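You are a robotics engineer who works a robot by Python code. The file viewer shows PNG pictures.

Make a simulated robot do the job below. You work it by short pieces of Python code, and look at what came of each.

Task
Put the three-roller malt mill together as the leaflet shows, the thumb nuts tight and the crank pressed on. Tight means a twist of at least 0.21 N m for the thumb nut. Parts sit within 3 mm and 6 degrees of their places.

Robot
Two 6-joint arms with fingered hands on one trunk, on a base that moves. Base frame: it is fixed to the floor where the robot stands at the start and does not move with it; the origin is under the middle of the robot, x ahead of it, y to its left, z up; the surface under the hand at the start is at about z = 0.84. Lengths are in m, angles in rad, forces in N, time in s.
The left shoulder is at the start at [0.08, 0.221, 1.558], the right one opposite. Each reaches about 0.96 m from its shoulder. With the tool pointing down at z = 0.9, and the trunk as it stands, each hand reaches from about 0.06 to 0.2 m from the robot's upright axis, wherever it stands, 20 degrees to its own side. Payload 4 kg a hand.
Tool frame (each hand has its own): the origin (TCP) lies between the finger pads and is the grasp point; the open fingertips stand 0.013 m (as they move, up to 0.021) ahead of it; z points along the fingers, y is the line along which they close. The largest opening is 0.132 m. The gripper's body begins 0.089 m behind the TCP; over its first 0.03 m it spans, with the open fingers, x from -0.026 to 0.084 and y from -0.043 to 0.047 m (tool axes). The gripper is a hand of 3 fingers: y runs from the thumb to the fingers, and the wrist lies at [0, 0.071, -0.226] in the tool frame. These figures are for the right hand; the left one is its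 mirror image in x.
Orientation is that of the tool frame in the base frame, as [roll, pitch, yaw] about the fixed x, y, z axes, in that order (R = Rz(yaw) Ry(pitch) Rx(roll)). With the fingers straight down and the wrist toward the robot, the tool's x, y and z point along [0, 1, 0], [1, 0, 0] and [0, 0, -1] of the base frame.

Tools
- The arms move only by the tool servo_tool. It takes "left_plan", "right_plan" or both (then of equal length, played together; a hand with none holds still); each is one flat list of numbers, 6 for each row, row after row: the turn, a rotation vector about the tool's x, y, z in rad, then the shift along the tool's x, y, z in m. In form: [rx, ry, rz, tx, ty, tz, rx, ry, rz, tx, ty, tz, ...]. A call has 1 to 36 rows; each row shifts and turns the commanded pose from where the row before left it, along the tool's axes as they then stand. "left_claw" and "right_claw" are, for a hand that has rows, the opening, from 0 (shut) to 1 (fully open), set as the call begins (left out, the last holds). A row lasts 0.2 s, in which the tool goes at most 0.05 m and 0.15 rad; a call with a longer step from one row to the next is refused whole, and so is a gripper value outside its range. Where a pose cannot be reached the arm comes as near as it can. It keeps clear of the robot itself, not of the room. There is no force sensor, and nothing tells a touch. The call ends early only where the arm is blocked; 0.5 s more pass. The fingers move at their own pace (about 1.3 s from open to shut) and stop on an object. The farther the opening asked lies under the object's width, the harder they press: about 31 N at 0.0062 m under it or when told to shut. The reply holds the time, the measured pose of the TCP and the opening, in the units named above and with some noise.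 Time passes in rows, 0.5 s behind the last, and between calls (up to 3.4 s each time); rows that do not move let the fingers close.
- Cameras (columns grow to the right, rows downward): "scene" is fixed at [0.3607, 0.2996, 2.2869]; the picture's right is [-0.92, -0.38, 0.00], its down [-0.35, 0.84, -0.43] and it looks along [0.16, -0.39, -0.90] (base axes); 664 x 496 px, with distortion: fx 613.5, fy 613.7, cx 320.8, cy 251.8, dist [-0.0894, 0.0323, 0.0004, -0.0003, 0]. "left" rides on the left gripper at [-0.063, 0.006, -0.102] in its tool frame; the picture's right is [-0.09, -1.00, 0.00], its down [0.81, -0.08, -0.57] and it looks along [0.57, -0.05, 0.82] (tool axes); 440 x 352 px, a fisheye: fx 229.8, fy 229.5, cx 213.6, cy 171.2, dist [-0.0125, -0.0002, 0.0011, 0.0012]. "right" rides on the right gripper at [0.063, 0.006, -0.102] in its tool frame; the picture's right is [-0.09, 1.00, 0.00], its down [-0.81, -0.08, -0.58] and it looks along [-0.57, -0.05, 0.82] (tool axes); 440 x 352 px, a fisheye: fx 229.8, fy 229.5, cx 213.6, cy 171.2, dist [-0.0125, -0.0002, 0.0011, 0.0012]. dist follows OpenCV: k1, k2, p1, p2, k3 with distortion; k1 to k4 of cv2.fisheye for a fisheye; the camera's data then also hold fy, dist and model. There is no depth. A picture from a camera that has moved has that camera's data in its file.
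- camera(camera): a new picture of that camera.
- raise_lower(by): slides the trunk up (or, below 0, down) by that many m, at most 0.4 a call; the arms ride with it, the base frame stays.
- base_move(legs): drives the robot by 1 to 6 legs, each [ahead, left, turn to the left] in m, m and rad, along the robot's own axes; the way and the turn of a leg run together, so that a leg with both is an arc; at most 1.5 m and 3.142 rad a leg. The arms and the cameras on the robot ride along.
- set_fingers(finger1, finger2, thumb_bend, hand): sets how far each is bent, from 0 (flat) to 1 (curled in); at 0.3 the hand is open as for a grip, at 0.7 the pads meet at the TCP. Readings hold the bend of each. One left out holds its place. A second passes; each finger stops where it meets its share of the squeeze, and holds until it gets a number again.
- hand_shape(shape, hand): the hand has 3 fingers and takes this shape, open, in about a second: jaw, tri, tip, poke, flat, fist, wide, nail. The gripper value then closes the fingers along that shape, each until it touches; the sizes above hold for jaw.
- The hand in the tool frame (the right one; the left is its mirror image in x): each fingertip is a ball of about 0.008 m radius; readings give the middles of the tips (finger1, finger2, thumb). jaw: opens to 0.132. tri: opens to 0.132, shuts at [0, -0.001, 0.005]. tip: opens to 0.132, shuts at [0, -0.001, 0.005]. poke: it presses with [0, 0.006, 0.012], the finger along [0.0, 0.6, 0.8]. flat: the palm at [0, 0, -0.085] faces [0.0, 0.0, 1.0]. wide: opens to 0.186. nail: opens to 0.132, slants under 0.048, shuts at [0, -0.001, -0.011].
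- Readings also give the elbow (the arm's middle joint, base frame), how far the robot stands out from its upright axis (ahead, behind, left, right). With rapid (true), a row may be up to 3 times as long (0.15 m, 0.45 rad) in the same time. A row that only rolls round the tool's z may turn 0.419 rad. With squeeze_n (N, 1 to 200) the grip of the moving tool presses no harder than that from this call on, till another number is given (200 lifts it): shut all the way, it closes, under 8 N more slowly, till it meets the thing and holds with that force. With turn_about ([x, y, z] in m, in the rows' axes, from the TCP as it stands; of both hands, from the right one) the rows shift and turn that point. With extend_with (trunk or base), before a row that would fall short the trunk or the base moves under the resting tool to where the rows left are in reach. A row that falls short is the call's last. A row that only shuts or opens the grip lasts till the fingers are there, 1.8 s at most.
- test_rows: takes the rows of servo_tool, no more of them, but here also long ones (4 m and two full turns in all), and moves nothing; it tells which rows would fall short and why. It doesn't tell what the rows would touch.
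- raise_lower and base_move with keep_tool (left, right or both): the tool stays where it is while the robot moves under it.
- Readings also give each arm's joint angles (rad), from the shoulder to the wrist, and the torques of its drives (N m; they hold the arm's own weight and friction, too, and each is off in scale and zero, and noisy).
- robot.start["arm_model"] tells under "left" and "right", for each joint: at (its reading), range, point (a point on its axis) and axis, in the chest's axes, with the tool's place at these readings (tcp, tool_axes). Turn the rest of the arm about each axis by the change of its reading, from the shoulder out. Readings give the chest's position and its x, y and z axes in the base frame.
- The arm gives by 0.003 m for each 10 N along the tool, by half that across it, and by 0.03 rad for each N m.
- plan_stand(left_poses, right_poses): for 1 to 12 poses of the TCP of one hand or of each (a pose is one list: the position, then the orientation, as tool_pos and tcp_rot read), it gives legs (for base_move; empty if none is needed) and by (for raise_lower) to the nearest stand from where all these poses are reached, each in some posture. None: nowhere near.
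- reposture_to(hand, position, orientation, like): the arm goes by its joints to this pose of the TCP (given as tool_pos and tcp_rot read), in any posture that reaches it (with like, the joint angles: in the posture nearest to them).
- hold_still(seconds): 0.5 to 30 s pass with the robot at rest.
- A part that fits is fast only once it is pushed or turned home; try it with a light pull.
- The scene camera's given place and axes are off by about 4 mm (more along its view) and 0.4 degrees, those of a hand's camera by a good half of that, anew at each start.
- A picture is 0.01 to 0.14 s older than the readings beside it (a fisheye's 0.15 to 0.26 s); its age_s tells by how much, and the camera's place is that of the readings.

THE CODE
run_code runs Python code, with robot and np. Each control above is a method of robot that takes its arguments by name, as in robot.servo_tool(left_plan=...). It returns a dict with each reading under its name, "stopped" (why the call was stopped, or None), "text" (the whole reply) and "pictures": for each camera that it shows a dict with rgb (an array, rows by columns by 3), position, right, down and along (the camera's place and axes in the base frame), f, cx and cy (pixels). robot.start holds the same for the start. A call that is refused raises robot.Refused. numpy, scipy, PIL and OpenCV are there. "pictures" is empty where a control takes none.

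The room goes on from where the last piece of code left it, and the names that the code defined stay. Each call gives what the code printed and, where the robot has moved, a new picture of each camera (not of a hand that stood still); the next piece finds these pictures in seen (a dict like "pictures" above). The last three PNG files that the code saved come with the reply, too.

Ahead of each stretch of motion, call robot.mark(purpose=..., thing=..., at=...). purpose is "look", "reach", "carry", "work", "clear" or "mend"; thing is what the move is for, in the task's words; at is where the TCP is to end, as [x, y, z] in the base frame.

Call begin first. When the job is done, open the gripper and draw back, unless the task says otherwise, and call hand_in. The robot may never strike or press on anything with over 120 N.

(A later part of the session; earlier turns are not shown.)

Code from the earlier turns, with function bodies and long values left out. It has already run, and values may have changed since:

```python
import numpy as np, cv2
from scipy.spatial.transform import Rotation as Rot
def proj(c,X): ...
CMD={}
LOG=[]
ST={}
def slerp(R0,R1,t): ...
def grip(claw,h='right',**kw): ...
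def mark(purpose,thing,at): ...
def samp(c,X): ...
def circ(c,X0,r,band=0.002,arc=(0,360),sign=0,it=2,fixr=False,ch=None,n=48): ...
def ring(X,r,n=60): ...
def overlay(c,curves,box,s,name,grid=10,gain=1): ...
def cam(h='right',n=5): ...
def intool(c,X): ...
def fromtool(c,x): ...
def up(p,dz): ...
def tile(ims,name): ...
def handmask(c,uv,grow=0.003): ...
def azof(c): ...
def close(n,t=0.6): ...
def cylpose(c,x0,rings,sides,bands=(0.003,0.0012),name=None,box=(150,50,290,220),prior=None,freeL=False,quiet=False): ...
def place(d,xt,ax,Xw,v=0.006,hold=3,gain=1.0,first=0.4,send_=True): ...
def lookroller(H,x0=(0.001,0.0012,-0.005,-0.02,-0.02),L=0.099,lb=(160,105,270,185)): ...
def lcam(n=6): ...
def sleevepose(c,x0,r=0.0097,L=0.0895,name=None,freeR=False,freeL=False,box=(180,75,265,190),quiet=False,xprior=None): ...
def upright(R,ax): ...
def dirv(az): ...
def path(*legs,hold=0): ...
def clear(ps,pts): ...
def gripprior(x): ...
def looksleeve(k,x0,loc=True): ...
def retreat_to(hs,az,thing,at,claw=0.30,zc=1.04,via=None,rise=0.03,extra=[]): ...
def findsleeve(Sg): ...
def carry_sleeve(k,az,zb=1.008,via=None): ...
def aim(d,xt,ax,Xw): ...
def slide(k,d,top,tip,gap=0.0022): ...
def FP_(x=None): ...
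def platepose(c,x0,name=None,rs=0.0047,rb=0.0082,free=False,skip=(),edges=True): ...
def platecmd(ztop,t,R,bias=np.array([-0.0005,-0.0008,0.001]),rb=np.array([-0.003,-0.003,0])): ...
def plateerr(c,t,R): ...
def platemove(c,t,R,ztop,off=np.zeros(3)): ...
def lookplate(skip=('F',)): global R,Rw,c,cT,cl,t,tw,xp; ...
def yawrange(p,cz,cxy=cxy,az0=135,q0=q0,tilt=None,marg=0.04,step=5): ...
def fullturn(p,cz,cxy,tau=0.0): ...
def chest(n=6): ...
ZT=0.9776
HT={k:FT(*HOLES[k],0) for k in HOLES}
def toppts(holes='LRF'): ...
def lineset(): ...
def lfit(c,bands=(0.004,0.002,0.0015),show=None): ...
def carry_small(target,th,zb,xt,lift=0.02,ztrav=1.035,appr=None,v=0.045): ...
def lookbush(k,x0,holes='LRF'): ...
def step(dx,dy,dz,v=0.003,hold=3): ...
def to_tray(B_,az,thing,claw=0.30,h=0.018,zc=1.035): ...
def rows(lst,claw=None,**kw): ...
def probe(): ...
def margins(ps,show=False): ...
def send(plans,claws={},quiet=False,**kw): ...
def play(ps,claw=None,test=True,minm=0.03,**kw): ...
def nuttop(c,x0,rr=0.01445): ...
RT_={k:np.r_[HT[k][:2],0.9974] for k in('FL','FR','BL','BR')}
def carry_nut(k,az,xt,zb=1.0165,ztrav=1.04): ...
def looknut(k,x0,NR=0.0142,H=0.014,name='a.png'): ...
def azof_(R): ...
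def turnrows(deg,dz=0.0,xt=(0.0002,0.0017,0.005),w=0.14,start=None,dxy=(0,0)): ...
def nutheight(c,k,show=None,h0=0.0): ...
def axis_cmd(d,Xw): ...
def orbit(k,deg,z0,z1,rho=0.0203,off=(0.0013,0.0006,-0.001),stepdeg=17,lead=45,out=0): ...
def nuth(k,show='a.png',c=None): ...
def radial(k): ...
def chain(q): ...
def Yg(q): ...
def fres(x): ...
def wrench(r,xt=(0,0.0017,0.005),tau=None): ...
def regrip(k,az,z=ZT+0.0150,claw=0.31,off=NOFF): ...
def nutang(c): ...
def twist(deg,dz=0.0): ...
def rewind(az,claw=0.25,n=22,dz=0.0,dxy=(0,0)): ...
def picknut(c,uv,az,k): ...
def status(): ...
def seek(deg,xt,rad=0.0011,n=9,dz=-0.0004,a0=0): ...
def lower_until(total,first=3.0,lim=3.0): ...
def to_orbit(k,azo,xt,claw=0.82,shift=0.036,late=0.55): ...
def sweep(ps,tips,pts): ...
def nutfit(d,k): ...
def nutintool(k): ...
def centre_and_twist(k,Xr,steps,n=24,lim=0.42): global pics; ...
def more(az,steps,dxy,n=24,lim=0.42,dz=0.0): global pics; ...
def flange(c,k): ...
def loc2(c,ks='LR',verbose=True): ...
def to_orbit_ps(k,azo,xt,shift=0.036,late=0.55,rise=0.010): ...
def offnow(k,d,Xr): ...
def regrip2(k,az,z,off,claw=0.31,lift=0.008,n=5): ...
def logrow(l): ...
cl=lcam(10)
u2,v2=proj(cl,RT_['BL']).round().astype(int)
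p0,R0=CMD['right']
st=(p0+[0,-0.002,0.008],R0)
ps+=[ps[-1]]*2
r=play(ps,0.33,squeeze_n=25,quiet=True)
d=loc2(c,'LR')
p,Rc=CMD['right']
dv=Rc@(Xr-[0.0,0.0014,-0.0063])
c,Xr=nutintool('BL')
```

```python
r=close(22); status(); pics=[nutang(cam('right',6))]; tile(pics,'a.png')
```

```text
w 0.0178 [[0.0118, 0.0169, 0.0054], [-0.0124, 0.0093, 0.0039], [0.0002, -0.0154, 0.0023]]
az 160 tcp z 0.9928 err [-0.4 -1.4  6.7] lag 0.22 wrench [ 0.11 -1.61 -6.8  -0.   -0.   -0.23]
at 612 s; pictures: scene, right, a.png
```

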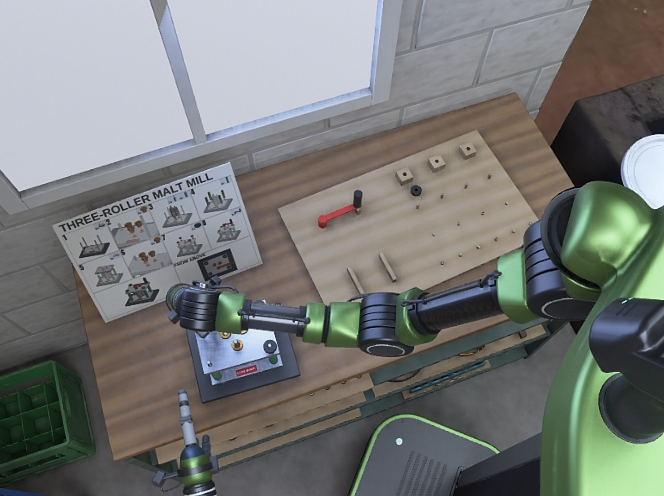

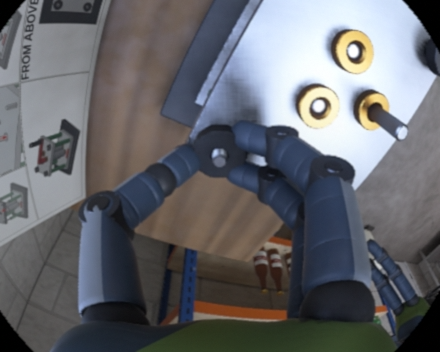

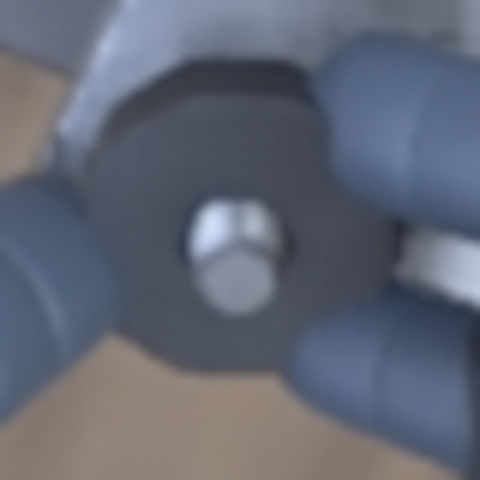

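```python
c=cam('right',10); d=loc2(c,'LR'); cl=lcam(16); u2,v2=proj(cl,RT_['BL']).round().astype(int)
print('rod in tool',intool(d,RT_['BL']), 'tips above plate',[(fromtool(d,t)[2]-ZT).round(4) for t in c['tips']], 'true-reading',(d['tp'][0]-c['tp'][0])*1000); print(c['tips'])
def ball(cc,X,r):
    w=X-cc['position']; w/=np.linalg.norm(w); a=np.cross(w,[0,0,1.]); a/=np.linalg.norm(a); b=np.cross(w,a); t=np.linspace(0,2*np.pi,40)
    return X+r*(np.outer(np.cos(t),a)+np.outer(np.sin(t),b))
tile([overlay(dict(d,rgb=255*(c['rgb']/255)**0.7),[ring(RT_['BL'],0.0031,24),ring(up(RT_['BL'],-0.0064),0.0146)]+[ball(d,fromtool(d,t),0.008) for t in c['tips']],(170,110,270,200),8,None,0),overlay(dict(cl,rgb=255*(cl['rgb']/255)**0.6),[ring(up(RT_['BL'],-0.0064),0.0142),ring(HT['BL'],0.008,24)]+[ball(cl,fromtool(d,t),0.008) for t in c['tips']],(u2-30,v2-30,u2+30,v2+30),12,None,0).rotate(90,expand=True)],'a.png')
print(ST['r']['text'][-1500:])
```

```text
localize: n 22 shift mm [ 0.6 -0.8  0. ] rot [-0.0003  0.0003  0.0003] bias px 0.01 res 0.07 true-cmd mm [-2.3 -2.6  6.8] rot [-0.008 -0.001  0.003]
seed [-3.2 -0.4  0. ] flanges after [array([ 0.3, -1.1,  0. ]), array([ 0.7, -0.5,  0. ])]
rod in tool [ 0.002   0.0011 -0.0045] tips above plate [np.float64(0.0099), np.float64(0.0112), np.float64(0.013)] true-reading [-2.6283 -1.1963 -0.0083]
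[[ 0.0118  0.0169  0.0054]
 [-0.0124  0.0093  0.0039]
 [ 0.0002 -0.0154  0.0023]]
time_s: 612.2
left_tool_pos: [0.6927, 0.2056, 1.0261]
left_tcp_rot: [-2.059, 0.015, -2.5]
left_grip_width: 0.1319
left_shape: jaw
left_bend: [0.3, 0.3, 0.3]
left_fingertips: [[-0.0118, 0.0738, 0.0051], [0.0115, 0.0744, 0.0051], [0.0, -0.0751, 0.0035]]
left_joint angles: [0.222, 0.028, 0.0, 1.426, 1.847, -1.189, 1.337]
left_joint torques: [-1.57, 8.66, -2.14, 6.8, 0.78, -0.12, -0.09]
left_elbow: [0.2216, 0.3182, 1.1481]
right_tool_pos: [0.7865, 0.0065, 0.9928]
right_tcp_rot: [-3.14, -0.005, -1.916]
right_grip_width: 0.0178
right_shape: jaw
right_bend: [0.65, 0.7, 0.64]
right_fingertips: [[0.0118, 0.0169, 0.0054], [-0.0124, 0.0093, 0.0039], [0.0002, -0.0154, 0.0023]]
right_joint angles: [-0.3, 0.536, 0.0, 1.147, -0.447, -1.129, -2.421]
right_joint torques: [1.67, 14.16, 0.37, 4.56, -0.41, -0.43, 0.13]
right_elbow: [0.3908, -0.0698, 1.2193]
trunk travel left (down, up): [-0.776, 0.064]
robot x, y, heading: [0.0935, 0.0875, -0.004]
stands out: [0.754, 0.29, 0.369, 0.309]
chest position: [0.0987, 0.0879, 1.5225]
chest axes: [[1.0, -0.0028, -0.0022], [0.0028, 1.0, -0.0009], [0.0022, 0.0009, 1.0]]
at 612 s; pictures: a.png
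```

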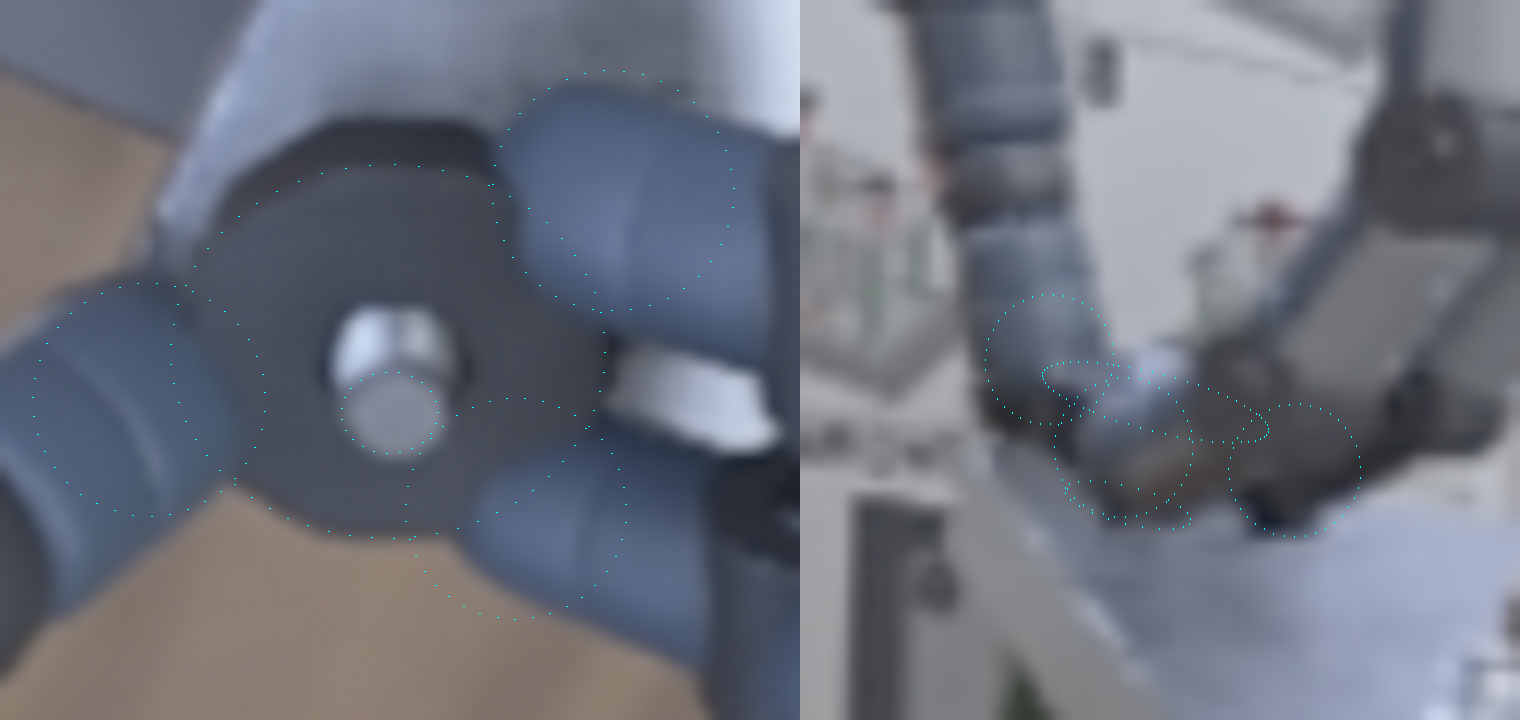

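```python
p,Rc=CMD['right']; R1=Rc@Rot.from_rotvec([np.radians(-3.2),0,0]).as_matrix()
pe=p+Rc@np.array([0.0016,0,0])+[0,0,0.0008]
r=play([(up(p,0.001),Rc),(up((p+pe)/2,0.001),slerp(Rc,R1,0.5)),(pe,R1),(pe,R1),(pe,R1)],0.29,squeeze_n=19,quiet=True); status(); print(r['right_fingertips'])
c=cam('right',8); d=loc2(c,'LR'); print('rod in tool',intool(d,RT_['BL']),'nut top',intool(d,up(RT_['BL'],-0.0064)),'tips above plate',[(fromtool(d,t)[2]-ZT).round(4) for t in c['tips']]); c,Xr=nutintool('BL')
```

```text
az 160 tcp z 0.9913 err [ 0.4 -2.6  4.4] lag -0.24 wrench [-0.28  0.2  -0.69 -0.   -0.01 -0.01]
[[0.0118, 0.0261, 0.0048], [-0.0122, 0.027, 0.0048], [0.0001, -0.0272, 0.0044]]
localize: n 25 shift mm [ 0.6 -1.   0.4] rot [-0.0002  0.0003 -0.0003] bias px -0.01 res 0.07 true-cmd mm [-1.2 -4.7  5. ] rot [-0.008 -0.003 -0.004]
seed [-2.4 -0.5  0. ] flanges after [array([ 0.1, -1.1,  0. ]), array([ 0.6, -0.5,  0. ])]
rod in tool [-0.0012  0.0031 -0.0054] nut top [-0.0013  0.0028  0.001 ] tips above plate [np.float64(0.0109), np.float64(0.0107), np.float64(0.0085)]
rod top in tool [-0.0016  0.0037 -0.0054]
at 614 s; pictures: scene, right, a.png
```

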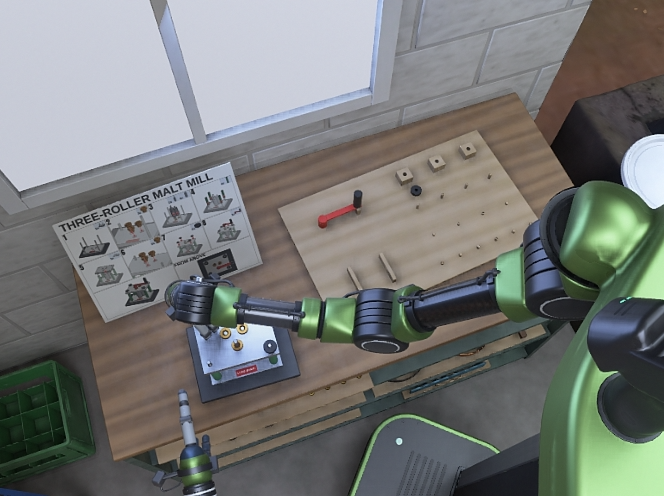

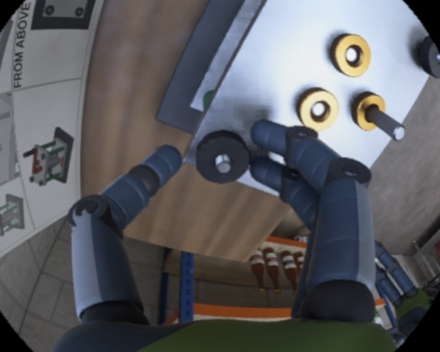

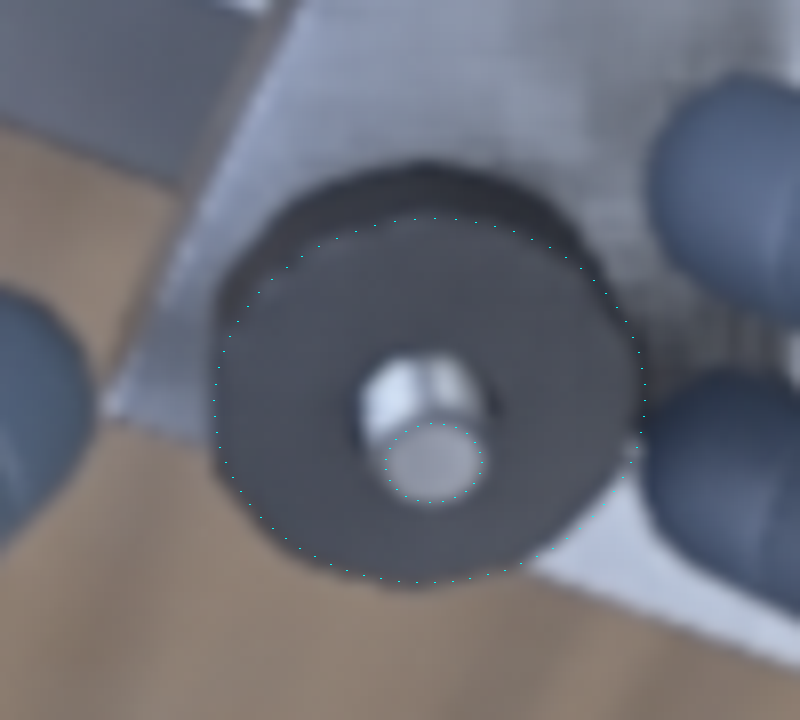

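```python
p,Rc=CMD['right']; pe=p+Rc@np.array([-0.0005,0.0016,0]); pe[2]=p[2]-0.0003
play([(pe,Rc),(pe,Rc)],quiet=True,test=False)
r=close(19); status(); pics=[nutang(cam('right',6))]; tile(pics,'a.png'); print(ST['r']['right_fingertips'])
```

```text
w 0.0162 [[0.0117, 0.0166, 0.006], [-0.0123, 0.0102, 0.0064], [0.0, -0.0197, 0.0033]]
az 160 tcp z 0.9923 err [0.4 2.1 5.7] lag -0.18 wrench [ 2.36 -5.38 -4.77  0.05  0.02 -0.03]
[[0.0117, 0.0166, 0.006], [-0.0123, 0.0102, 0.0064], [0.0, -0.0197, 0.0033]]
at 616 s; pictures: scene, right, a.png
```

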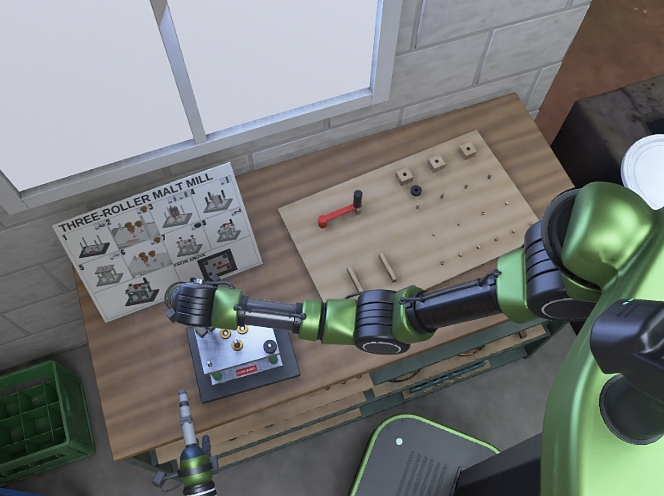

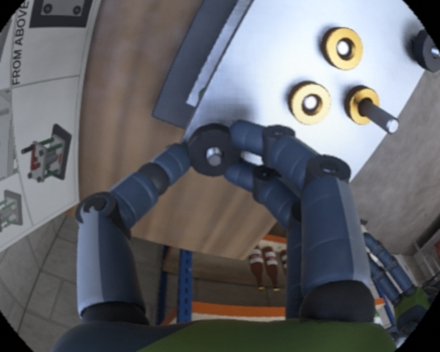

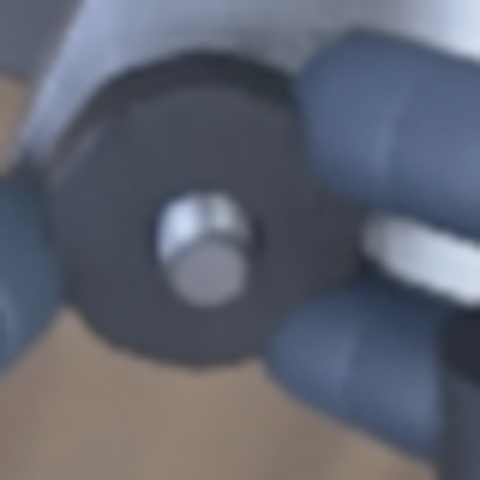

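```python
p,Rc=CMD['right']; pe=up(p,0.0008)
r=play([(pe,Rc)]*5,0.125,squeeze_n=24,quiet=True,test=False); status(); print(r['right_fingertips'],r['right_grip_width'])
c=cam('right',8); d=loc2(c,'LR'); print('nut top',intool(d,up(RT_['BL'],-0.0064)),'tips above plate',[(fromtool(d,t)[2]-ZT).round(4) for t in c['tips']]); pics=[nutang(c)]; tile(pics,'a.png')
```

```text
az 160 tcp z 0.9938 err [-0.2 -0.4  6.4] lag -0.01 wrench [-2.05 -4.22 -4.24 -0.11 -0.03 -0.18]
[[0.0119, 0.0201, 0.0063], [-0.0122, 0.0167, 0.0063], [0.0005, -0.0196, 0.0042]] 0.0184
localize: n 22 shift mm [ 0.7 -0.9  0.4] rot [-0.0003  0.0003 -0.    ] bias px -0.02 res 0.10 true-cmd mm [-1.3 -1.8  6.5] rot [-0.007 -0.008 -0.001]
seed [-2.2  0.   0. ] flanges after [array([ 0.3, -1.1,  0. ]), array([ 0.7, -0.5,  0. ])]
nut top [0.0019 0.0001 0.0029] tips above plate [np.float64(0.011), np.float64(0.0107), np.float64(0.0112)]
at 617 s; pictures: scene, a.png
```

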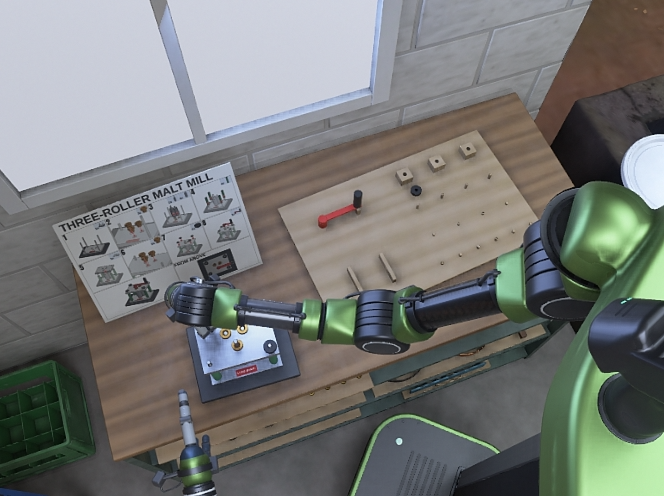

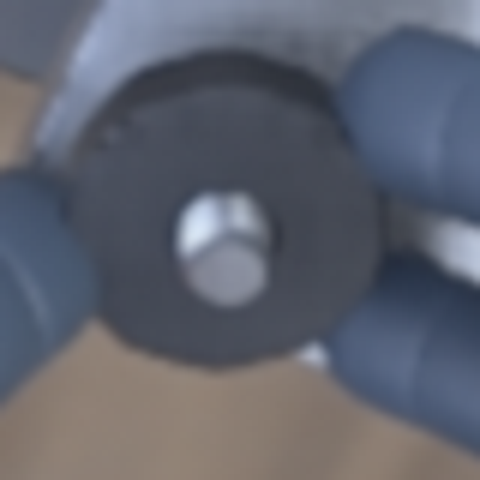

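```python
mark('work','thumb nut',up(HT['BL'],0.015))
for s_ in (15,15):
    twist(s_); W=wrench(ST['r'])[0]; t=np.array(ST['r']['right_fingertips'])
    if W[5]<-0.47 or t[:,1].__abs__().min()<0.0135: break
tile(pics,'a.png')
```

```text
az 145 lag deg 0.44 err [-1.3 -2.6  5.1] wrench [-0.87 -0.68 -2.54  0.1   0.04 -0.17] [[0.0121, 0.0168, 0.0055], [-0.0121, 0.018, 0.0066], [-0.0001, -0.0191, 0.0049]]
az 130 lag deg -0.26 err [-1.8 -3.4  6.1] wrench [ 1.32  1.41 -3.46 -0.02  0.01  0.22] [[0.0117, 0.0182, 0.0059], [-0.0121, 0.0172, 0.0062], [-0.0001, -0.0191, 0.0049]]
at 621 s; pictures: scene, right, a.png
```

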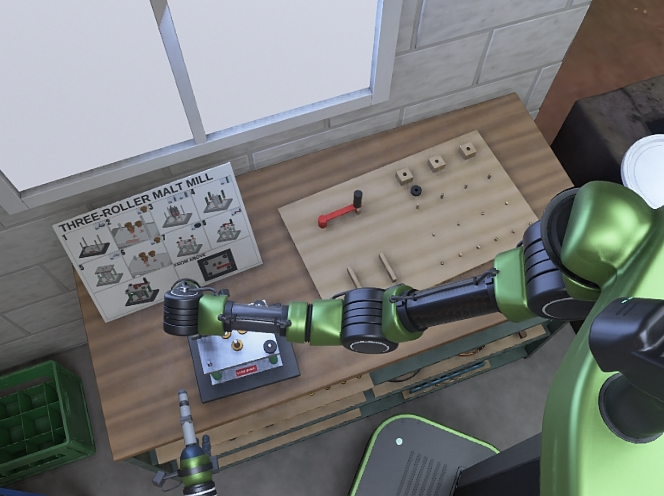

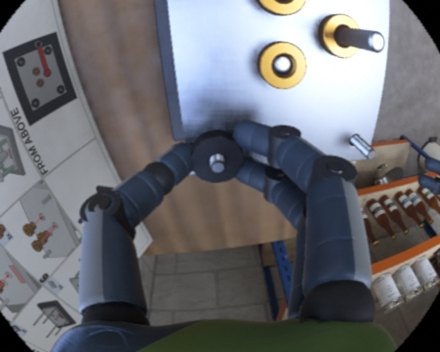

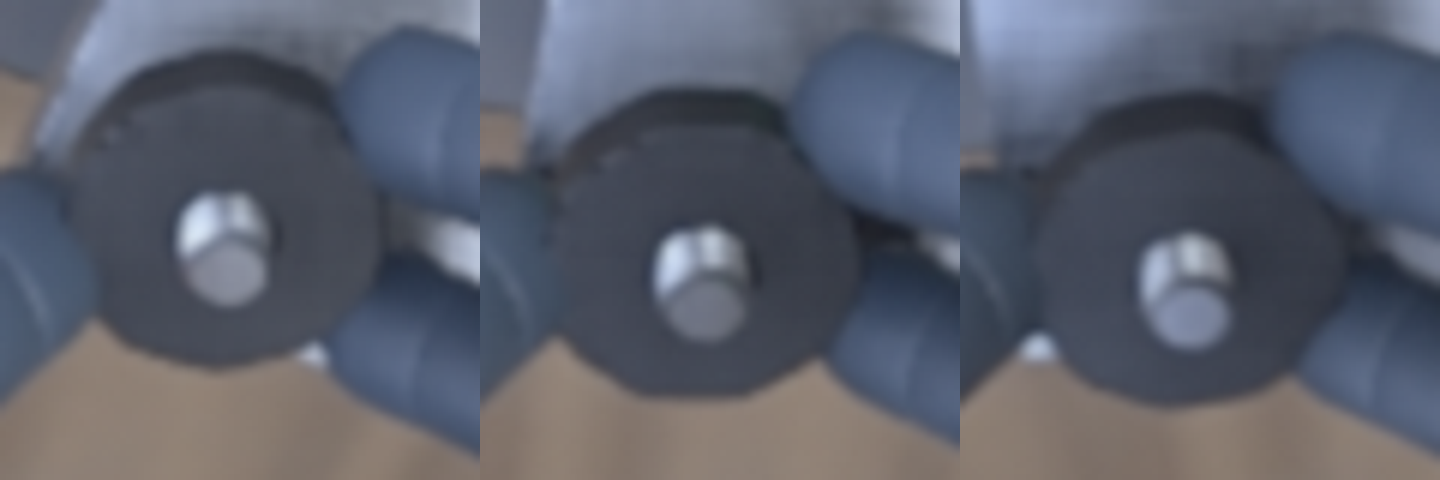

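```python
r=grip(0.09,squeeze_n=28,quiet=True); status(); print(r['right_fingertips']); pics=[nutang(cam('right',6))]
for s_ in (8,8,8):
    twist(s_); W=wrench(ST['r'])[0]; t=np.array(ST['r']['right_fingertips'])
    if W[5]<-0.47 or abs(t[:,1]).min()<0.012: break
tile(pics,'a.png')
```

```text
az 130 tcp z 0.9912 err [-1.5 -5.5  3.8] lag 0.31 wrench [ 1.02  5.81 -2.47  0.06  0.04 -0.07]
[[0.0124, 0.0116, 0.0028], [-0.0121, 0.0152, 0.004], [-0.0002, -0.0133, 0.0021]]
az 122 lag deg -0.34 err [ 0.1 -8.3  5.4] wrench [-1.02 10.83 -3.27 -0.01 -0.02  0.11] [[0.0121, -0.0054, -0.0039], [-0.0122, 0.019, 0.0067], [-0.0001, -0.0116, 0.0012]]
at 623 s; pictures: scene, right, a.png
```

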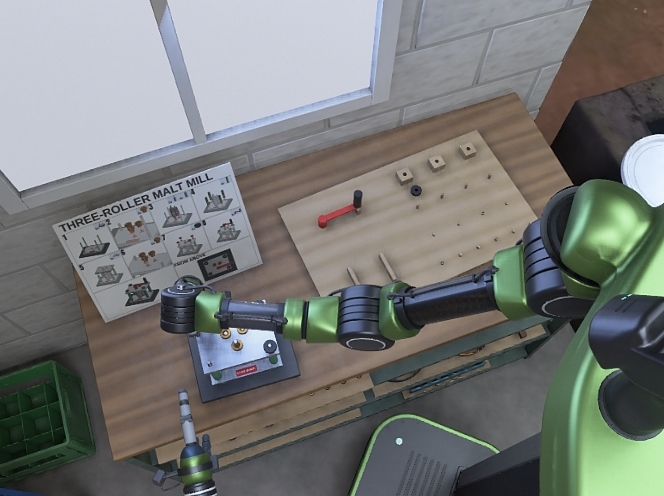

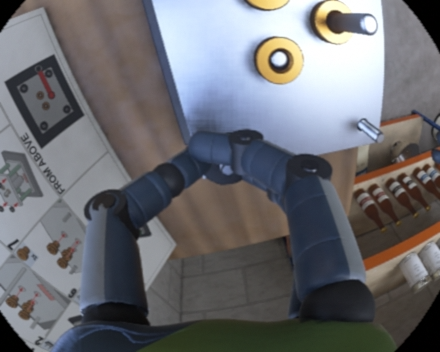

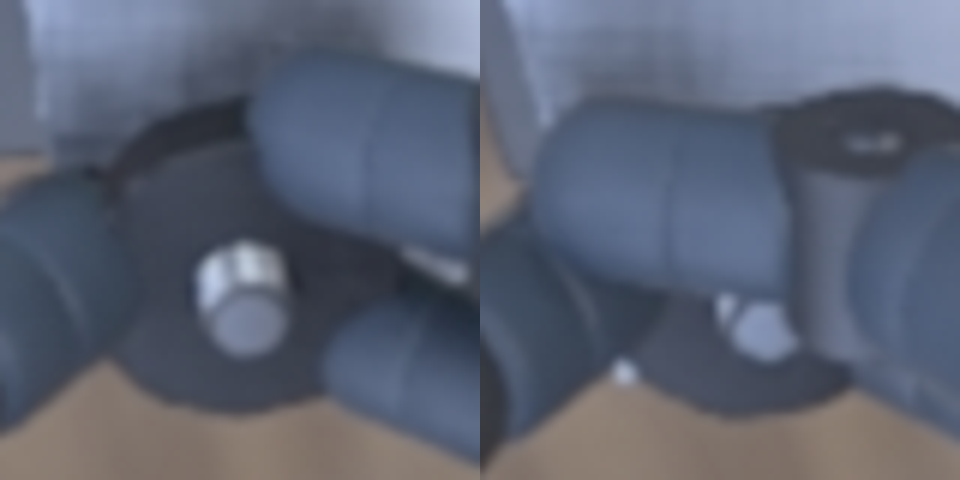

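```python
sel=[]
for i,l in enumerate(LOG):
    r,p,Rr=logrow(l); t=np.array(r['right_fingertips'])
    if i>180 and p[2]<0.9945 and p[0]>0.6 and abs(t[2,1])<0.0215:
        sel.append(i); print(i,p.round(4),'az %.0f'%azof_(Rr),r['right_bend'],(t[:,1:]*1000).round(1).tolist(),list(r.get('pictures',{}).keys()) if r.get('pictures') else None)
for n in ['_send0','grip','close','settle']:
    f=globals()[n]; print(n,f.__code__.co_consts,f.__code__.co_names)
```

```text
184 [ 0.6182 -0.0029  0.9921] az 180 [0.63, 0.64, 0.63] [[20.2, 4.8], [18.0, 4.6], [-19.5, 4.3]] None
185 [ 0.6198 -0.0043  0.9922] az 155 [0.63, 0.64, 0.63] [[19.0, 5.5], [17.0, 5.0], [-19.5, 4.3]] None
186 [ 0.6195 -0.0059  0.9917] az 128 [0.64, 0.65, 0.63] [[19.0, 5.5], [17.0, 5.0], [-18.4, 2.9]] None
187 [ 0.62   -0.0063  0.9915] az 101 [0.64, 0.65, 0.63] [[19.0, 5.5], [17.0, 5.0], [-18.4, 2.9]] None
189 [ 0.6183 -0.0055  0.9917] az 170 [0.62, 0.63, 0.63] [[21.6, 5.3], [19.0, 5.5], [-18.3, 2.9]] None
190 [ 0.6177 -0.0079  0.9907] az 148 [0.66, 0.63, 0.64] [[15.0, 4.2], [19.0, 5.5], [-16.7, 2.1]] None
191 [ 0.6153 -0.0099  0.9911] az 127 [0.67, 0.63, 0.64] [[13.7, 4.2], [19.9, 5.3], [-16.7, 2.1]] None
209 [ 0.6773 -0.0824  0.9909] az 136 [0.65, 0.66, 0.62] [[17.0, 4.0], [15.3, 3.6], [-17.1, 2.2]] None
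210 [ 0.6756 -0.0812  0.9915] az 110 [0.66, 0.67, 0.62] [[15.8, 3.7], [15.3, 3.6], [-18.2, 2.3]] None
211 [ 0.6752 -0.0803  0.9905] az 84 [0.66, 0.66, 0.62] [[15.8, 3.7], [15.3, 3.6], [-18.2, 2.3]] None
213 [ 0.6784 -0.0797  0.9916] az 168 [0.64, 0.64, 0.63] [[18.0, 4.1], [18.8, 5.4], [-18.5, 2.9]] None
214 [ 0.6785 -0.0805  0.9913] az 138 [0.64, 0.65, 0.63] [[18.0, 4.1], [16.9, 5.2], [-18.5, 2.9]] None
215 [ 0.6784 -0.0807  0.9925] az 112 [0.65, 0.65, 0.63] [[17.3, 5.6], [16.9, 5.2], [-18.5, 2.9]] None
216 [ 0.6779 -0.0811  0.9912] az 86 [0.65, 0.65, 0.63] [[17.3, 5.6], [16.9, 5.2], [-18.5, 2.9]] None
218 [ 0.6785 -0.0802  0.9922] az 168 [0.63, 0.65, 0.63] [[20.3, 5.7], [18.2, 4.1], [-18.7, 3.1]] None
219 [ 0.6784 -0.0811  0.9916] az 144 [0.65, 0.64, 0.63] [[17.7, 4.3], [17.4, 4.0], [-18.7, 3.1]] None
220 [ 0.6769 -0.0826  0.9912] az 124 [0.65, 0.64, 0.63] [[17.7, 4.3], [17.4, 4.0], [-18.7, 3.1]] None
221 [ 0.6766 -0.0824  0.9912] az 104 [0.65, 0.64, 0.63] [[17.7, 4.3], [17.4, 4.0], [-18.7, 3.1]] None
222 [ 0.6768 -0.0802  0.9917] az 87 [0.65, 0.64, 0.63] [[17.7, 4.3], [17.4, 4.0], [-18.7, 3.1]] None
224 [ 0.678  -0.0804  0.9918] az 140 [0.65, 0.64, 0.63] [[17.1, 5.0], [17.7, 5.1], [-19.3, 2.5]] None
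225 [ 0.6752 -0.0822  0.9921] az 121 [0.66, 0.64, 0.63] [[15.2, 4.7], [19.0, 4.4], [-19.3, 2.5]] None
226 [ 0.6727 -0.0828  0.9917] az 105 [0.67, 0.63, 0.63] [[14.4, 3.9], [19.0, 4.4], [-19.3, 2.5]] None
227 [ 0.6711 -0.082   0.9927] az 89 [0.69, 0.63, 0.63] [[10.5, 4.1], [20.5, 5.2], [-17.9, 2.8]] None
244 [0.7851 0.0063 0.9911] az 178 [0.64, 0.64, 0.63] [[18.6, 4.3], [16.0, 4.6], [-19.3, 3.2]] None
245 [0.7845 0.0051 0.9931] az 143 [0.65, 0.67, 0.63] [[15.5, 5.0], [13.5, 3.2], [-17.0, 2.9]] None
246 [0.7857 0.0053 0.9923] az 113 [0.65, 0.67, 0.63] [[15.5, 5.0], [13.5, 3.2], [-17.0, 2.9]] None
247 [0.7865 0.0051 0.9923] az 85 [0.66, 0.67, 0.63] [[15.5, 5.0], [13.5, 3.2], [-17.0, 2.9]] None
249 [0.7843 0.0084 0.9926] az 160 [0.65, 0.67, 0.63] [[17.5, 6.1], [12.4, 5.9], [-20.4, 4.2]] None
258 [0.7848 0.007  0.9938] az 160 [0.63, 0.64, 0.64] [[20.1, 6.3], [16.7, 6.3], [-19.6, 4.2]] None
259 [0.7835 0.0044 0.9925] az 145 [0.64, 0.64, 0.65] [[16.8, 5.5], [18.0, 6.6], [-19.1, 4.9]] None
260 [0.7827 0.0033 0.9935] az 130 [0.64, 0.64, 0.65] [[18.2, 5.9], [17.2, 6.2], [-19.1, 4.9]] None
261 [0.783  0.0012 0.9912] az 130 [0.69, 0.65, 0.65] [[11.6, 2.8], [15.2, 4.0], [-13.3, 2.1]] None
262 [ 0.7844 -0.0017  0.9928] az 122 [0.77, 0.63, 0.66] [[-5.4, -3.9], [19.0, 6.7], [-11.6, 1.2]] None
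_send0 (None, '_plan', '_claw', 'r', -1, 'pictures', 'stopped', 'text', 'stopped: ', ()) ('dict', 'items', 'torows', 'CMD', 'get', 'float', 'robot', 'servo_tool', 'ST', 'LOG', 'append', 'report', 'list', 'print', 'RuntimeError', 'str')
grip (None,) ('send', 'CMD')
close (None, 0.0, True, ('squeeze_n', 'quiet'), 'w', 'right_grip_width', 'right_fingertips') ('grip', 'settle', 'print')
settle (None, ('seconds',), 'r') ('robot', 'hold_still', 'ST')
at 623 s; pictures: none, as the robot has not moved
```

```python
mark('mend','thumb nut',up(HT['BL'],0.015))
p0,R0=CMD['right']; print(p0)
st=(p0+[0,-0.001,0.003],R0)
ps=[(p0+[0,-0.002,0.002],R0),st,st,st]+turnrows(-43,-0.003,xt=(0,0.0014,0.005),w=0.147,start=st,dxy=(0.0,0.001))
ps+=[ps[-1]]*2
r=play(ps,0.30,squeeze_n=20,quiet=True); status(); print(r['right_fingertips'])
c=cam('right',12); d=loc2(c,'LR'); print('rod in tool',intool(d,RT_['BL']),'true z',d['tp'][0][2],'tips above plate',[(fromtool(d,t)[2]-ZT).round(4) for t in c['tips']]); cA=c; dA=d; c,Xr=nutintool('BL')
```

```text
[0.7843 0.0066 0.9874]
az 165 tcp z 0.9914 err [ 1.1 -4.3  4. ] lag -0.20 wrench [-0.33 -0.3   0.64  0.16  0.05  0.07]
[[0.013, 0.028, 0.0046], [-0.0132, 0.0281, 0.0051], [0.0, -0.0285, 0.0037]]
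Traceback (most recent call last):
  File "code253", line 7, in <module>
    c=cam('right',12); d=loc2(c,'LR'); print('rod in tool',intool(d,RT_['BL']),'true z',d['tp'][0][2],'tips above plate',[(fromtool(d,t)[2]-ZT).round(4) for t in c['tips']]); cA=c; dA=d; c,Xr=nutintool('BL')
                         ~~~~^^^^^^^^
  File "code229", line 10, in loc2
    o=np.mean([FLT[k]-flange(c,k) for k in ks],0);
               ~~~~~~^~~~~~~~~~~~
TypeError: unsupported operand type(s) for -: 'float' and 'NoneType'
at 626 s; pictures: scene, right
```

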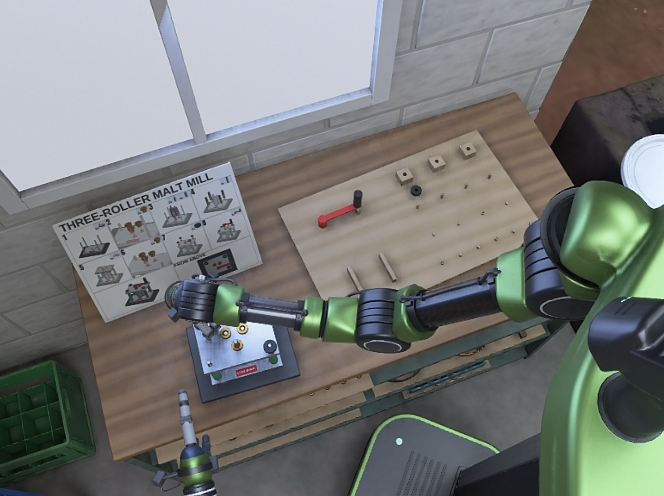

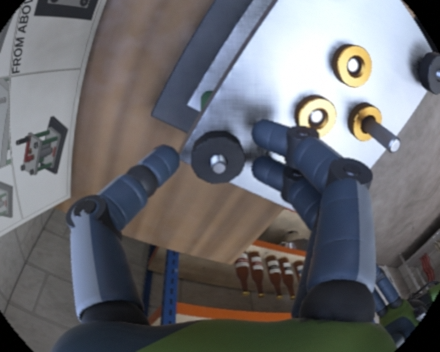

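```python
c=cam('right',16); d=loc2(c,'R'); cA=c; dA=d
print('rod in tool',intool(d,RT_['BL']),'true z',d['tp'][0][2],'tips above plate',[(fromtool(d,t)[2]-ZT).round(4) for t in c['tips']])
def phase(d,k,Ns=(12,),show=False):
    Xr,rr,e=circ(d,RT_[k],0.0031,band=0.003,sign=-1,it=4,fixr=True); a=np.arctan2(*(d['position']-Xr)[1::-1])
    an=np.radians(np.arange(0,360,1.5)); U=np.c_[np.cos(an),np.sin(an),0*an]; rs=np.arange(0.0125,0.0168,0.0001); out=[]
    for h,msk in ((-0.0064,np.cos(an-a)<0.0),(-0.0064-0.008,np.cos(an-a)>0.35)):
        S=np.array([np.log(samp(d,up(Xr,h)+U*r_)[0].sum(1)+10) for r_ in rs]); uv=samp(d,up(Xr,h)+U*0.0155)[1]
        G=np.clip(S[4:]-S[:-4],0,None); rc=rs[2:-2]; pk=G.max(0); Wt=np.clip(G-0.5*pk,0,None); re=(Wt*rc[:,None]).sum(0)/(Wt.sum(0)+1e-9)
        ok=msk&(pk>0.06)&handmask(d,uv,0.0); out.append((an[ok],re[ok],pk[ok]))
    res={}
    for N in Ns:
        A=[];b=[]
        for j,(t,re,pk) in enumerate(out):
            Z=np.zeros((len(t),8)); Z[:,3*j:3*j+3]=np.c_[0*t+1,np.cos(t),np.sin(t)]; Z[:,6]=np.cos(N*t); Z[:,7]=np.sin(N*t); A.append(Z); b.append(re)
        A=np.concatenate(A); b=np.concatenate(b); x=np.linalg.lstsq(A,b,rcond=1e-4)[0]
        res[N]=(round(np.degrees(np.arctan2(x[7],x[6]))/N%(360/N),1),round(1000*np.hypot(x[6],x[7]),3),round(1000*np.std(A@x-b),3),len(b))
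    return res
print(phase(d,'BL',Ns=(8,9,10,11,12,14,16)))
cl=lcam(16); u2,v2=proj(cl,RT_['BL']).round().astype(int)
tile([overlay(dict(d,rgb=255*(c['rgb']/255)**0.7),[ring(RT_['BL'],0.0031,24),ring(up(RT_['BL'],-0.0064),0.0146),ring(up(RT_['BL'],-0.0144),0.0146)]+[ball(d,fromtool(d,t),0.008) for t in c['tips']],(160,110,290,200),7,None,0),overlay(dict(cl,rgb=255*(cl['rgb']/255)**0.6),[ring(up(RT_['BL'],-0.0064),0.0142),ring(HT['BL'],0.008,24)]+[ball(cl,fromtool(d,t),0.008) for t in c['tips']],(u2-30,v2-35,u2+30,v2+35),12,None,0).rotate(90,expand=True)],'a.png')
```

```text
localize: n 28 shift mm [ 0.4 -0.6 -0.7] rot [-0.0003  0.0002 -0.0073] bias px 0.00 res 0.06 true-cmd mm [-2.1 -4.3  3.7] rot [-0.002 -0.001 -0.011]
seed [-3.6  0.   0. ] flanges after [array([ 1.1, -0.3,  0. ])]
rod in tool [-0.0006  0.0006 -0.0063] true z 0.9910470812047812 tips above plate [np.float64(0.0104), np.float64(0.0099), np.float64(0.0082)]
{8: (np.float64(0.4), np.float64(0.048), np.float64(0.185), 212), 9: (np.float64(22.1), np.float64(0.023), np.float64(0.187), 212), 10: (np.float64(18.1), np.float64(0.196), np.float64(0.128), 212), 11: (np.float64(27.1), np.float64(0.06), np.float64(0.183), 212), 12: (np.float64(28.2), np.float64(0.025), np.float64(0.187), 212), 14: (np.float64(21.9), np.float64(0.009), np.float64(0.188), 212), 16: (np.float64(1.7), np.float64(0.027), np.float64(0.187), 212)}
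at 626 s; pictures: a.png
```

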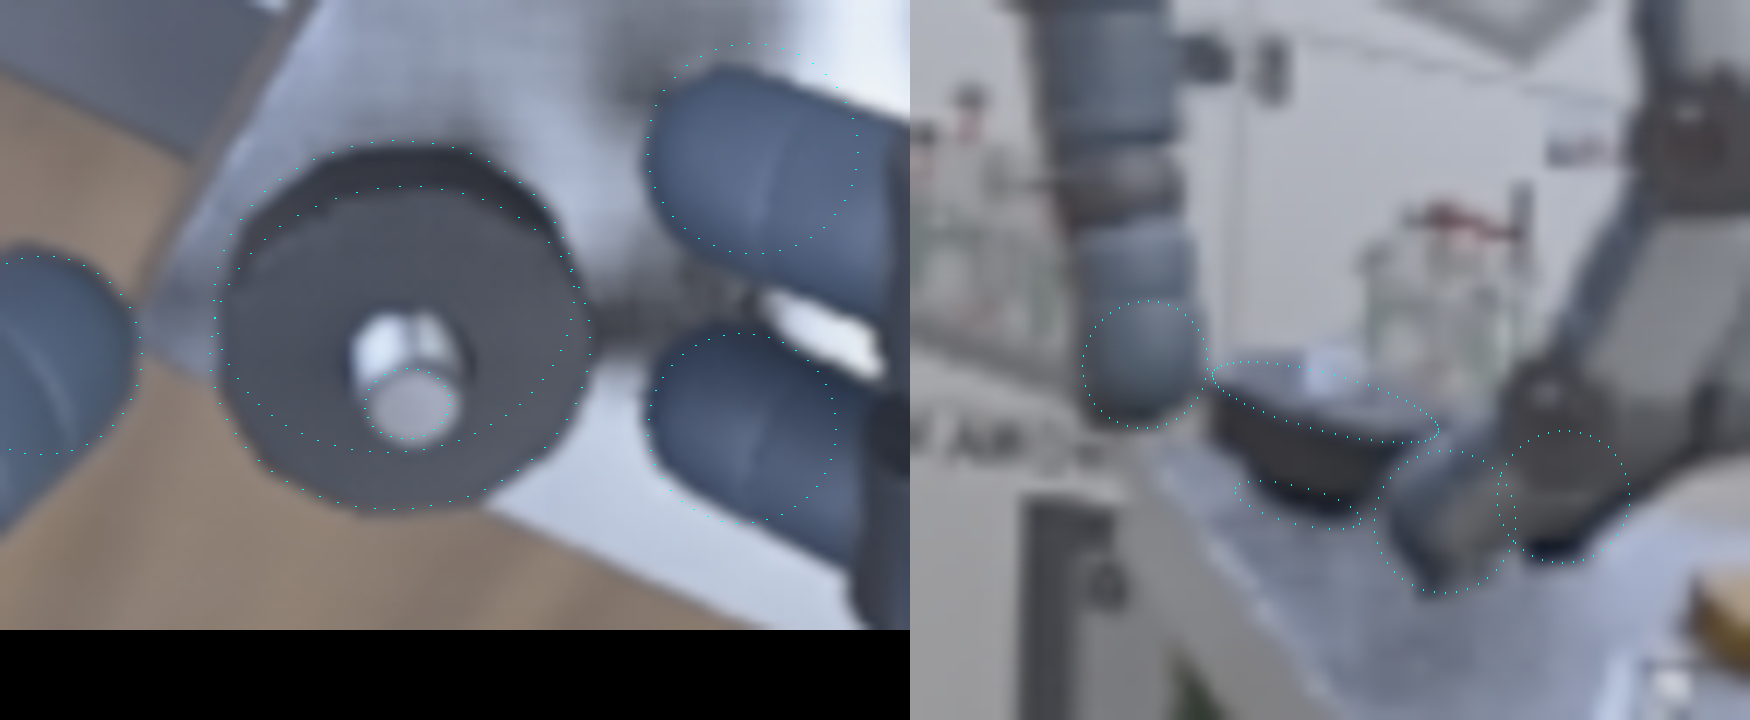

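```python
def gripinfo(k,ks='R',pic=True):
    c=cam('right',12); 
    Xr,rr,e=circ(c,RT_[k]+[0.002,0.001,0],0.0031,band=0.003,sign=-1,it=4,fixr=True)
    c2=dict(c); o=RT_[k]-Xr+[0,0,0.0005]; c2['position']=c['position']+o; c2['tp']=(c['tp'][0]+o,c['tp'][1])
    ph=phase(c2,k,(10,))[10]; t=c['tips']
    print('   phase %.1f amp %.2f'%ph[:2],'phase-az %.1f'%((ph[0]-azof_(c['tp'][1]))%36),'nut in tool',(intool(c2,up(RT_[k],-0.0064))*1000).round(1),'tip y',(t[:,1]*1000).round(1),'tip h',[round(1000*(fromtool(c2,x)[2]-ZT),1) for x in t])
    if pic: pics.append(nutang(c))
    return ph[0]
pics=[]; gripinfo('BL')
r=close(18); status(); gripinfo('BL'); tile(pics,'a.png')
```

```text
phase 18.6 amp 0.21 phase-az 33.8 nut in tool [-1.6  0.8  1.3] tip y [ 28.   28.1 -28.5] tip h [np.float64(11.6), np.float64(11.1), np.float64(9.4)]
w 0.0164 [[0.0124, 0.0096, 0.0055], [-0.0116, 0.013, 0.0052], [-0.0003, -0.0165, 0.0021]]
az 165 tcp z 0.9915 err [-2.3 -4.5  4.1] lag -0.37 wrench [ 3.63  2.68 -0.86  0.1   0.04  0.25]
   phase 25.5 amp 0.21 phase-az 5.0 nut in tool [-0.7  0.5  1.1] tip y [  9.6  13.  -16.5] tip h [np.float64(9.5), np.float64(10.0), np.float64(11.4)]
at 628 s; pictures: scene, right, a.png
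```

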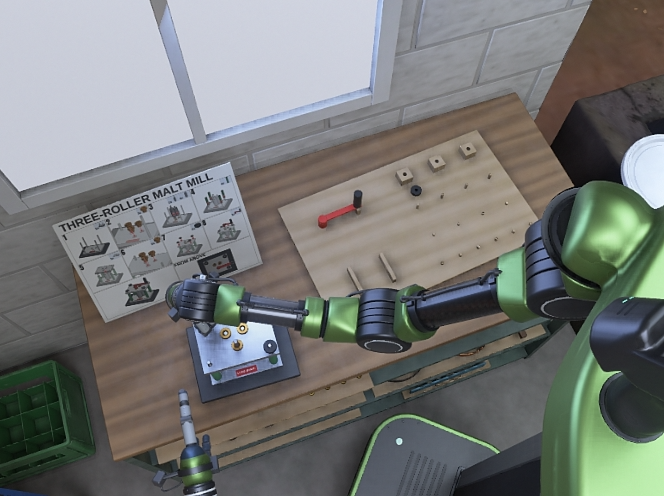

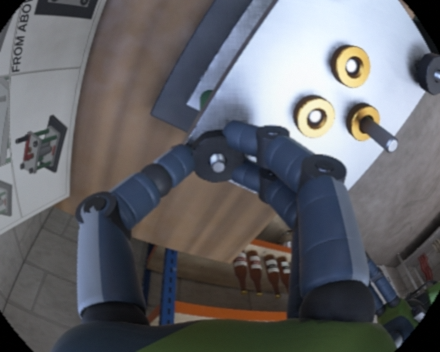

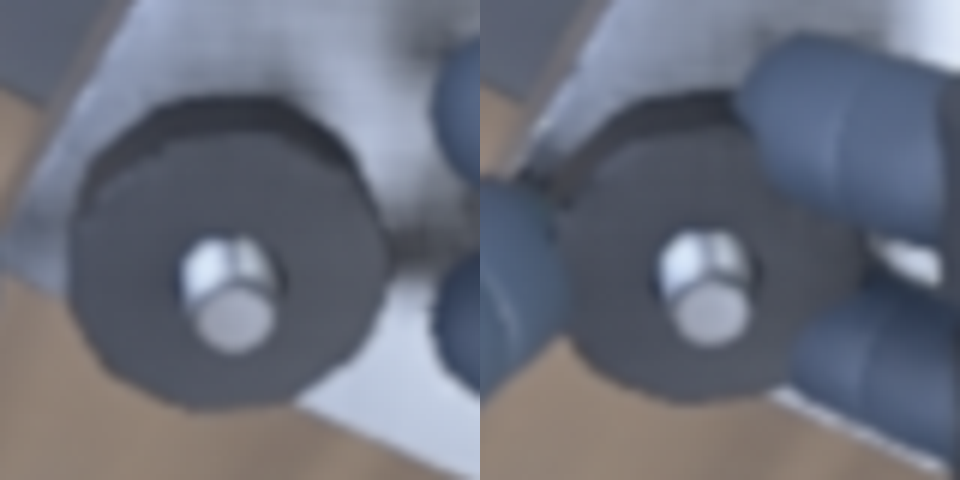

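```python
mark('work','thumb nut',up(HT['BL'],0.015))
def tw(deg,k,dxy=(0,0),dz=0.0):
    ps=turnrows(deg,dz,xt=(0.0,0.0010,0.005),w=0.12,dxy=dxy); assert margins(ps)>0.03
    r=send({'right':ps+[ps[-1]]},quiet=True); W=status(); ph=gripinfo(k); return W,ph
pics=[]
for s_ in (12,12):
    W,ph=tw(s_,'BL'); t=np.array(ST['r']['right_fingertips'])
    if W[5]<-0.45 or abs(t[:,1]).min()<0.0085: break
tile(pics,'a.png')
```

```text
az 153 tcp z 0.9908 err [-1.9 -5.4  3.4] lag 0.00 wrench [ 4.96  6.39 -2.14  0.01  0.02 -0.01]
   phase 26.7 amp 0.10 phase-az 17.8 nut in tool [-2.7  0.6  1.1] tip y [  8.4  14.5 -15.5] tip h [np.float64(10.3), np.float64(9.3), np.float64(11.4)]
at 630 s; pictures: scene, right, a.png
```

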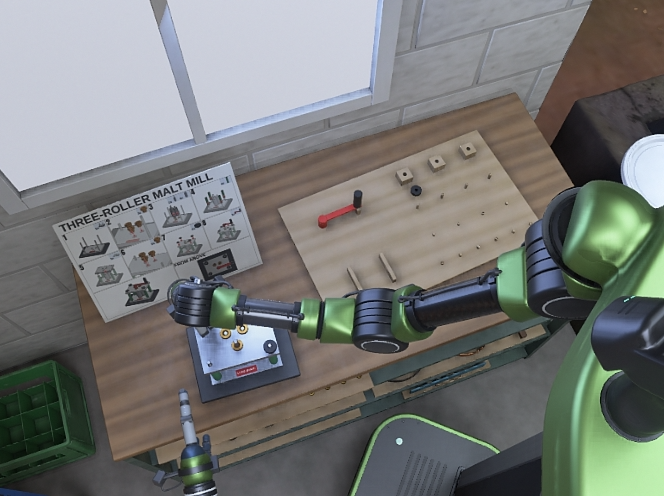

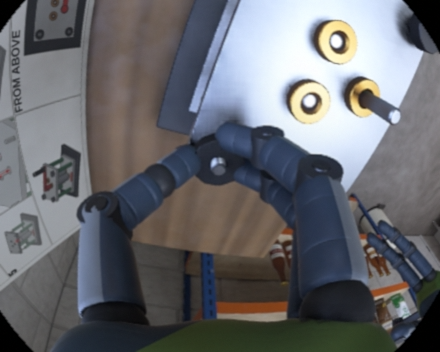

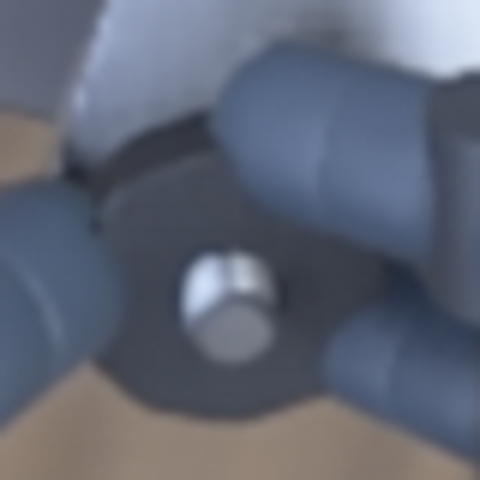

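```python
c=cam('right',12); d=loc2(c,'R'); cl=lcam(20); u2,v2=proj(cl,RT_['BL']).round().astype(int)
tile([overlay(dict(d,rgb=255*(c['rgb']/255)**0.7),[ring(up(RT_['BL'],-0.0064),0.0146)]+[ball(d,fromtool(d,t),0.008) for t in c['tips']],(160,110,290,200),7,None,0),overlay(dict(cl,rgb=255*(cl['rgb']/255)**0.55),[ball(cl,fromtool(d,t),0.008) for t in c['tips']],(u2-30,v2-35,u2+30,v2+35),12,None,0).rotate(90,expand=True)],'a.png')
for l in LOG[-12:]:
    r,p,Rr=logrow(l); print(r['time_s'],r['right_grip_width'],r['right_bend'],(np.array(r['right_fingertips'])*1000).round(1).tolist())
print(ST['r']['text'][:300]); print([k for k in ST['r']])
```

```text
localize: n 23 shift mm [2.  0.2 0.7] rot [-0.0001  0.0002 -0.0005] bias px -0.01 res 0.07 true-cmd mm [-2.2 -5.5  5.2] rot [-0.004  0.002 -0.001]
seed [-2.2 -0.1  0. ] flanges after [array([1.6, 0.5, 0. ])]
611.6 0.0177 [0.64, 0.66, 0.63] [[11.8, 16.9, 5.4], [-12.8, 15.0, 4.4], [-0.4, -21.5, 4.2]]
613.6 0.0382 [0.58, 0.59, 0.58] [[11.8, 26.1, 4.8], [-12.2, 27.0, 4.8], [0.1, -27.2, 4.4]]
614.2 0.038 [0.58, 0.59, 0.58] [[11.8, 26.1, 4.8], [-12.2, 27.0, 4.8], [0.1, -27.2, 4.4]]
615.5 0.017 [0.64, 0.66, 0.63] [[11.9, 17.2, 5.4], [-12.0, 14.0, 5.5], [0.4, -22.9, 4.8]]
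617.3 0.0184 [0.63, 0.64, 0.64] [[11.9, 20.1, 6.3], [-12.2, 16.7, 6.3], [0.5, -19.6, 4.2]]
618.7 0.0171 [0.64, 0.64, 0.65] [[12.1, 16.8, 5.5], [-12.1, 18.0, 6.6], [-0.1, -19.1, 4.9]]
620.3 0.0166 [0.64, 0.64, 0.65] [[11.7, 18.2, 5.9], [-12.1, 17.2, 6.2], [-0.1, -19.1, 4.9]]
621.7 0.0173 [0.69, 0.65, 0.65] [[12.4, 11.6, 2.8], [-12.1, 15.2, 4.0], [-0.2, -13.3, 2.1]]
623.3 0.0135 [0.77, 0.63, 0.66] [[12.1, -5.4, -3.9], [-12.2, 19.0, 6.7], [-0.1, -11.6, 1.2]]
626.1 0.0399 [0.58, 0.58, 0.58] [[13.0, 28.0, 4.6], [-13.2, 28.1, 5.1], [0.0, -28.5, 3.7]]
627.6 0.0183 [0.67, 0.64, 0.61] [[11.9, 13.2, 5.7], [-12.0, 16.3, 6.9], [0.0, -23.1, 4.5]]
629.3 0.016 [0.7, 0.66, 0.63] [[11.9, 8.4, 4.7], [-12.0, 14.5, 5.9], [-1.0, -15.5, 2.2]]
time_s: 629.3
left_tool_pos: [0.6915, 0.2035, 1.0274]
left_tcp_rot: [-2.062, 0.016, -2.498]
left_grip_width: 0.1319
left_shape: jaw
left_bend: [0.3, 0.3, 0.3]
left_fingertips: [[-0.0118, 0.0738, 0.0051], [0.0115, 0.0744, 0.0051], [0.0, -0.0751, 0.0035]]
left_joint angles: [0.222, 0.028, 0.0, 1.424, 
['stopped', 'text', 'time_s', 'left_tool_pos', 'left_tcp_rot', 'left_grip_width', 'left_shape', 'left_bend', 'left_fingertips', 'left_joint angles', 'left_joint torques', 'left_elbow', 'right_tool_pos', 'right_tcp_rot', 'right_grip_width', 'right_shape', 'right_bend', 'right_fingertips', 'right_joint angles', 'right_joint torques', 'right_elbow', "right joints allow a turn about the tool's z of", 'trunk travel left (down, up)', 'robot x, y, heading', 'stands out', 'chest position', 'chest axes', 'pictures']
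at 630 s; pictures: a.png
```

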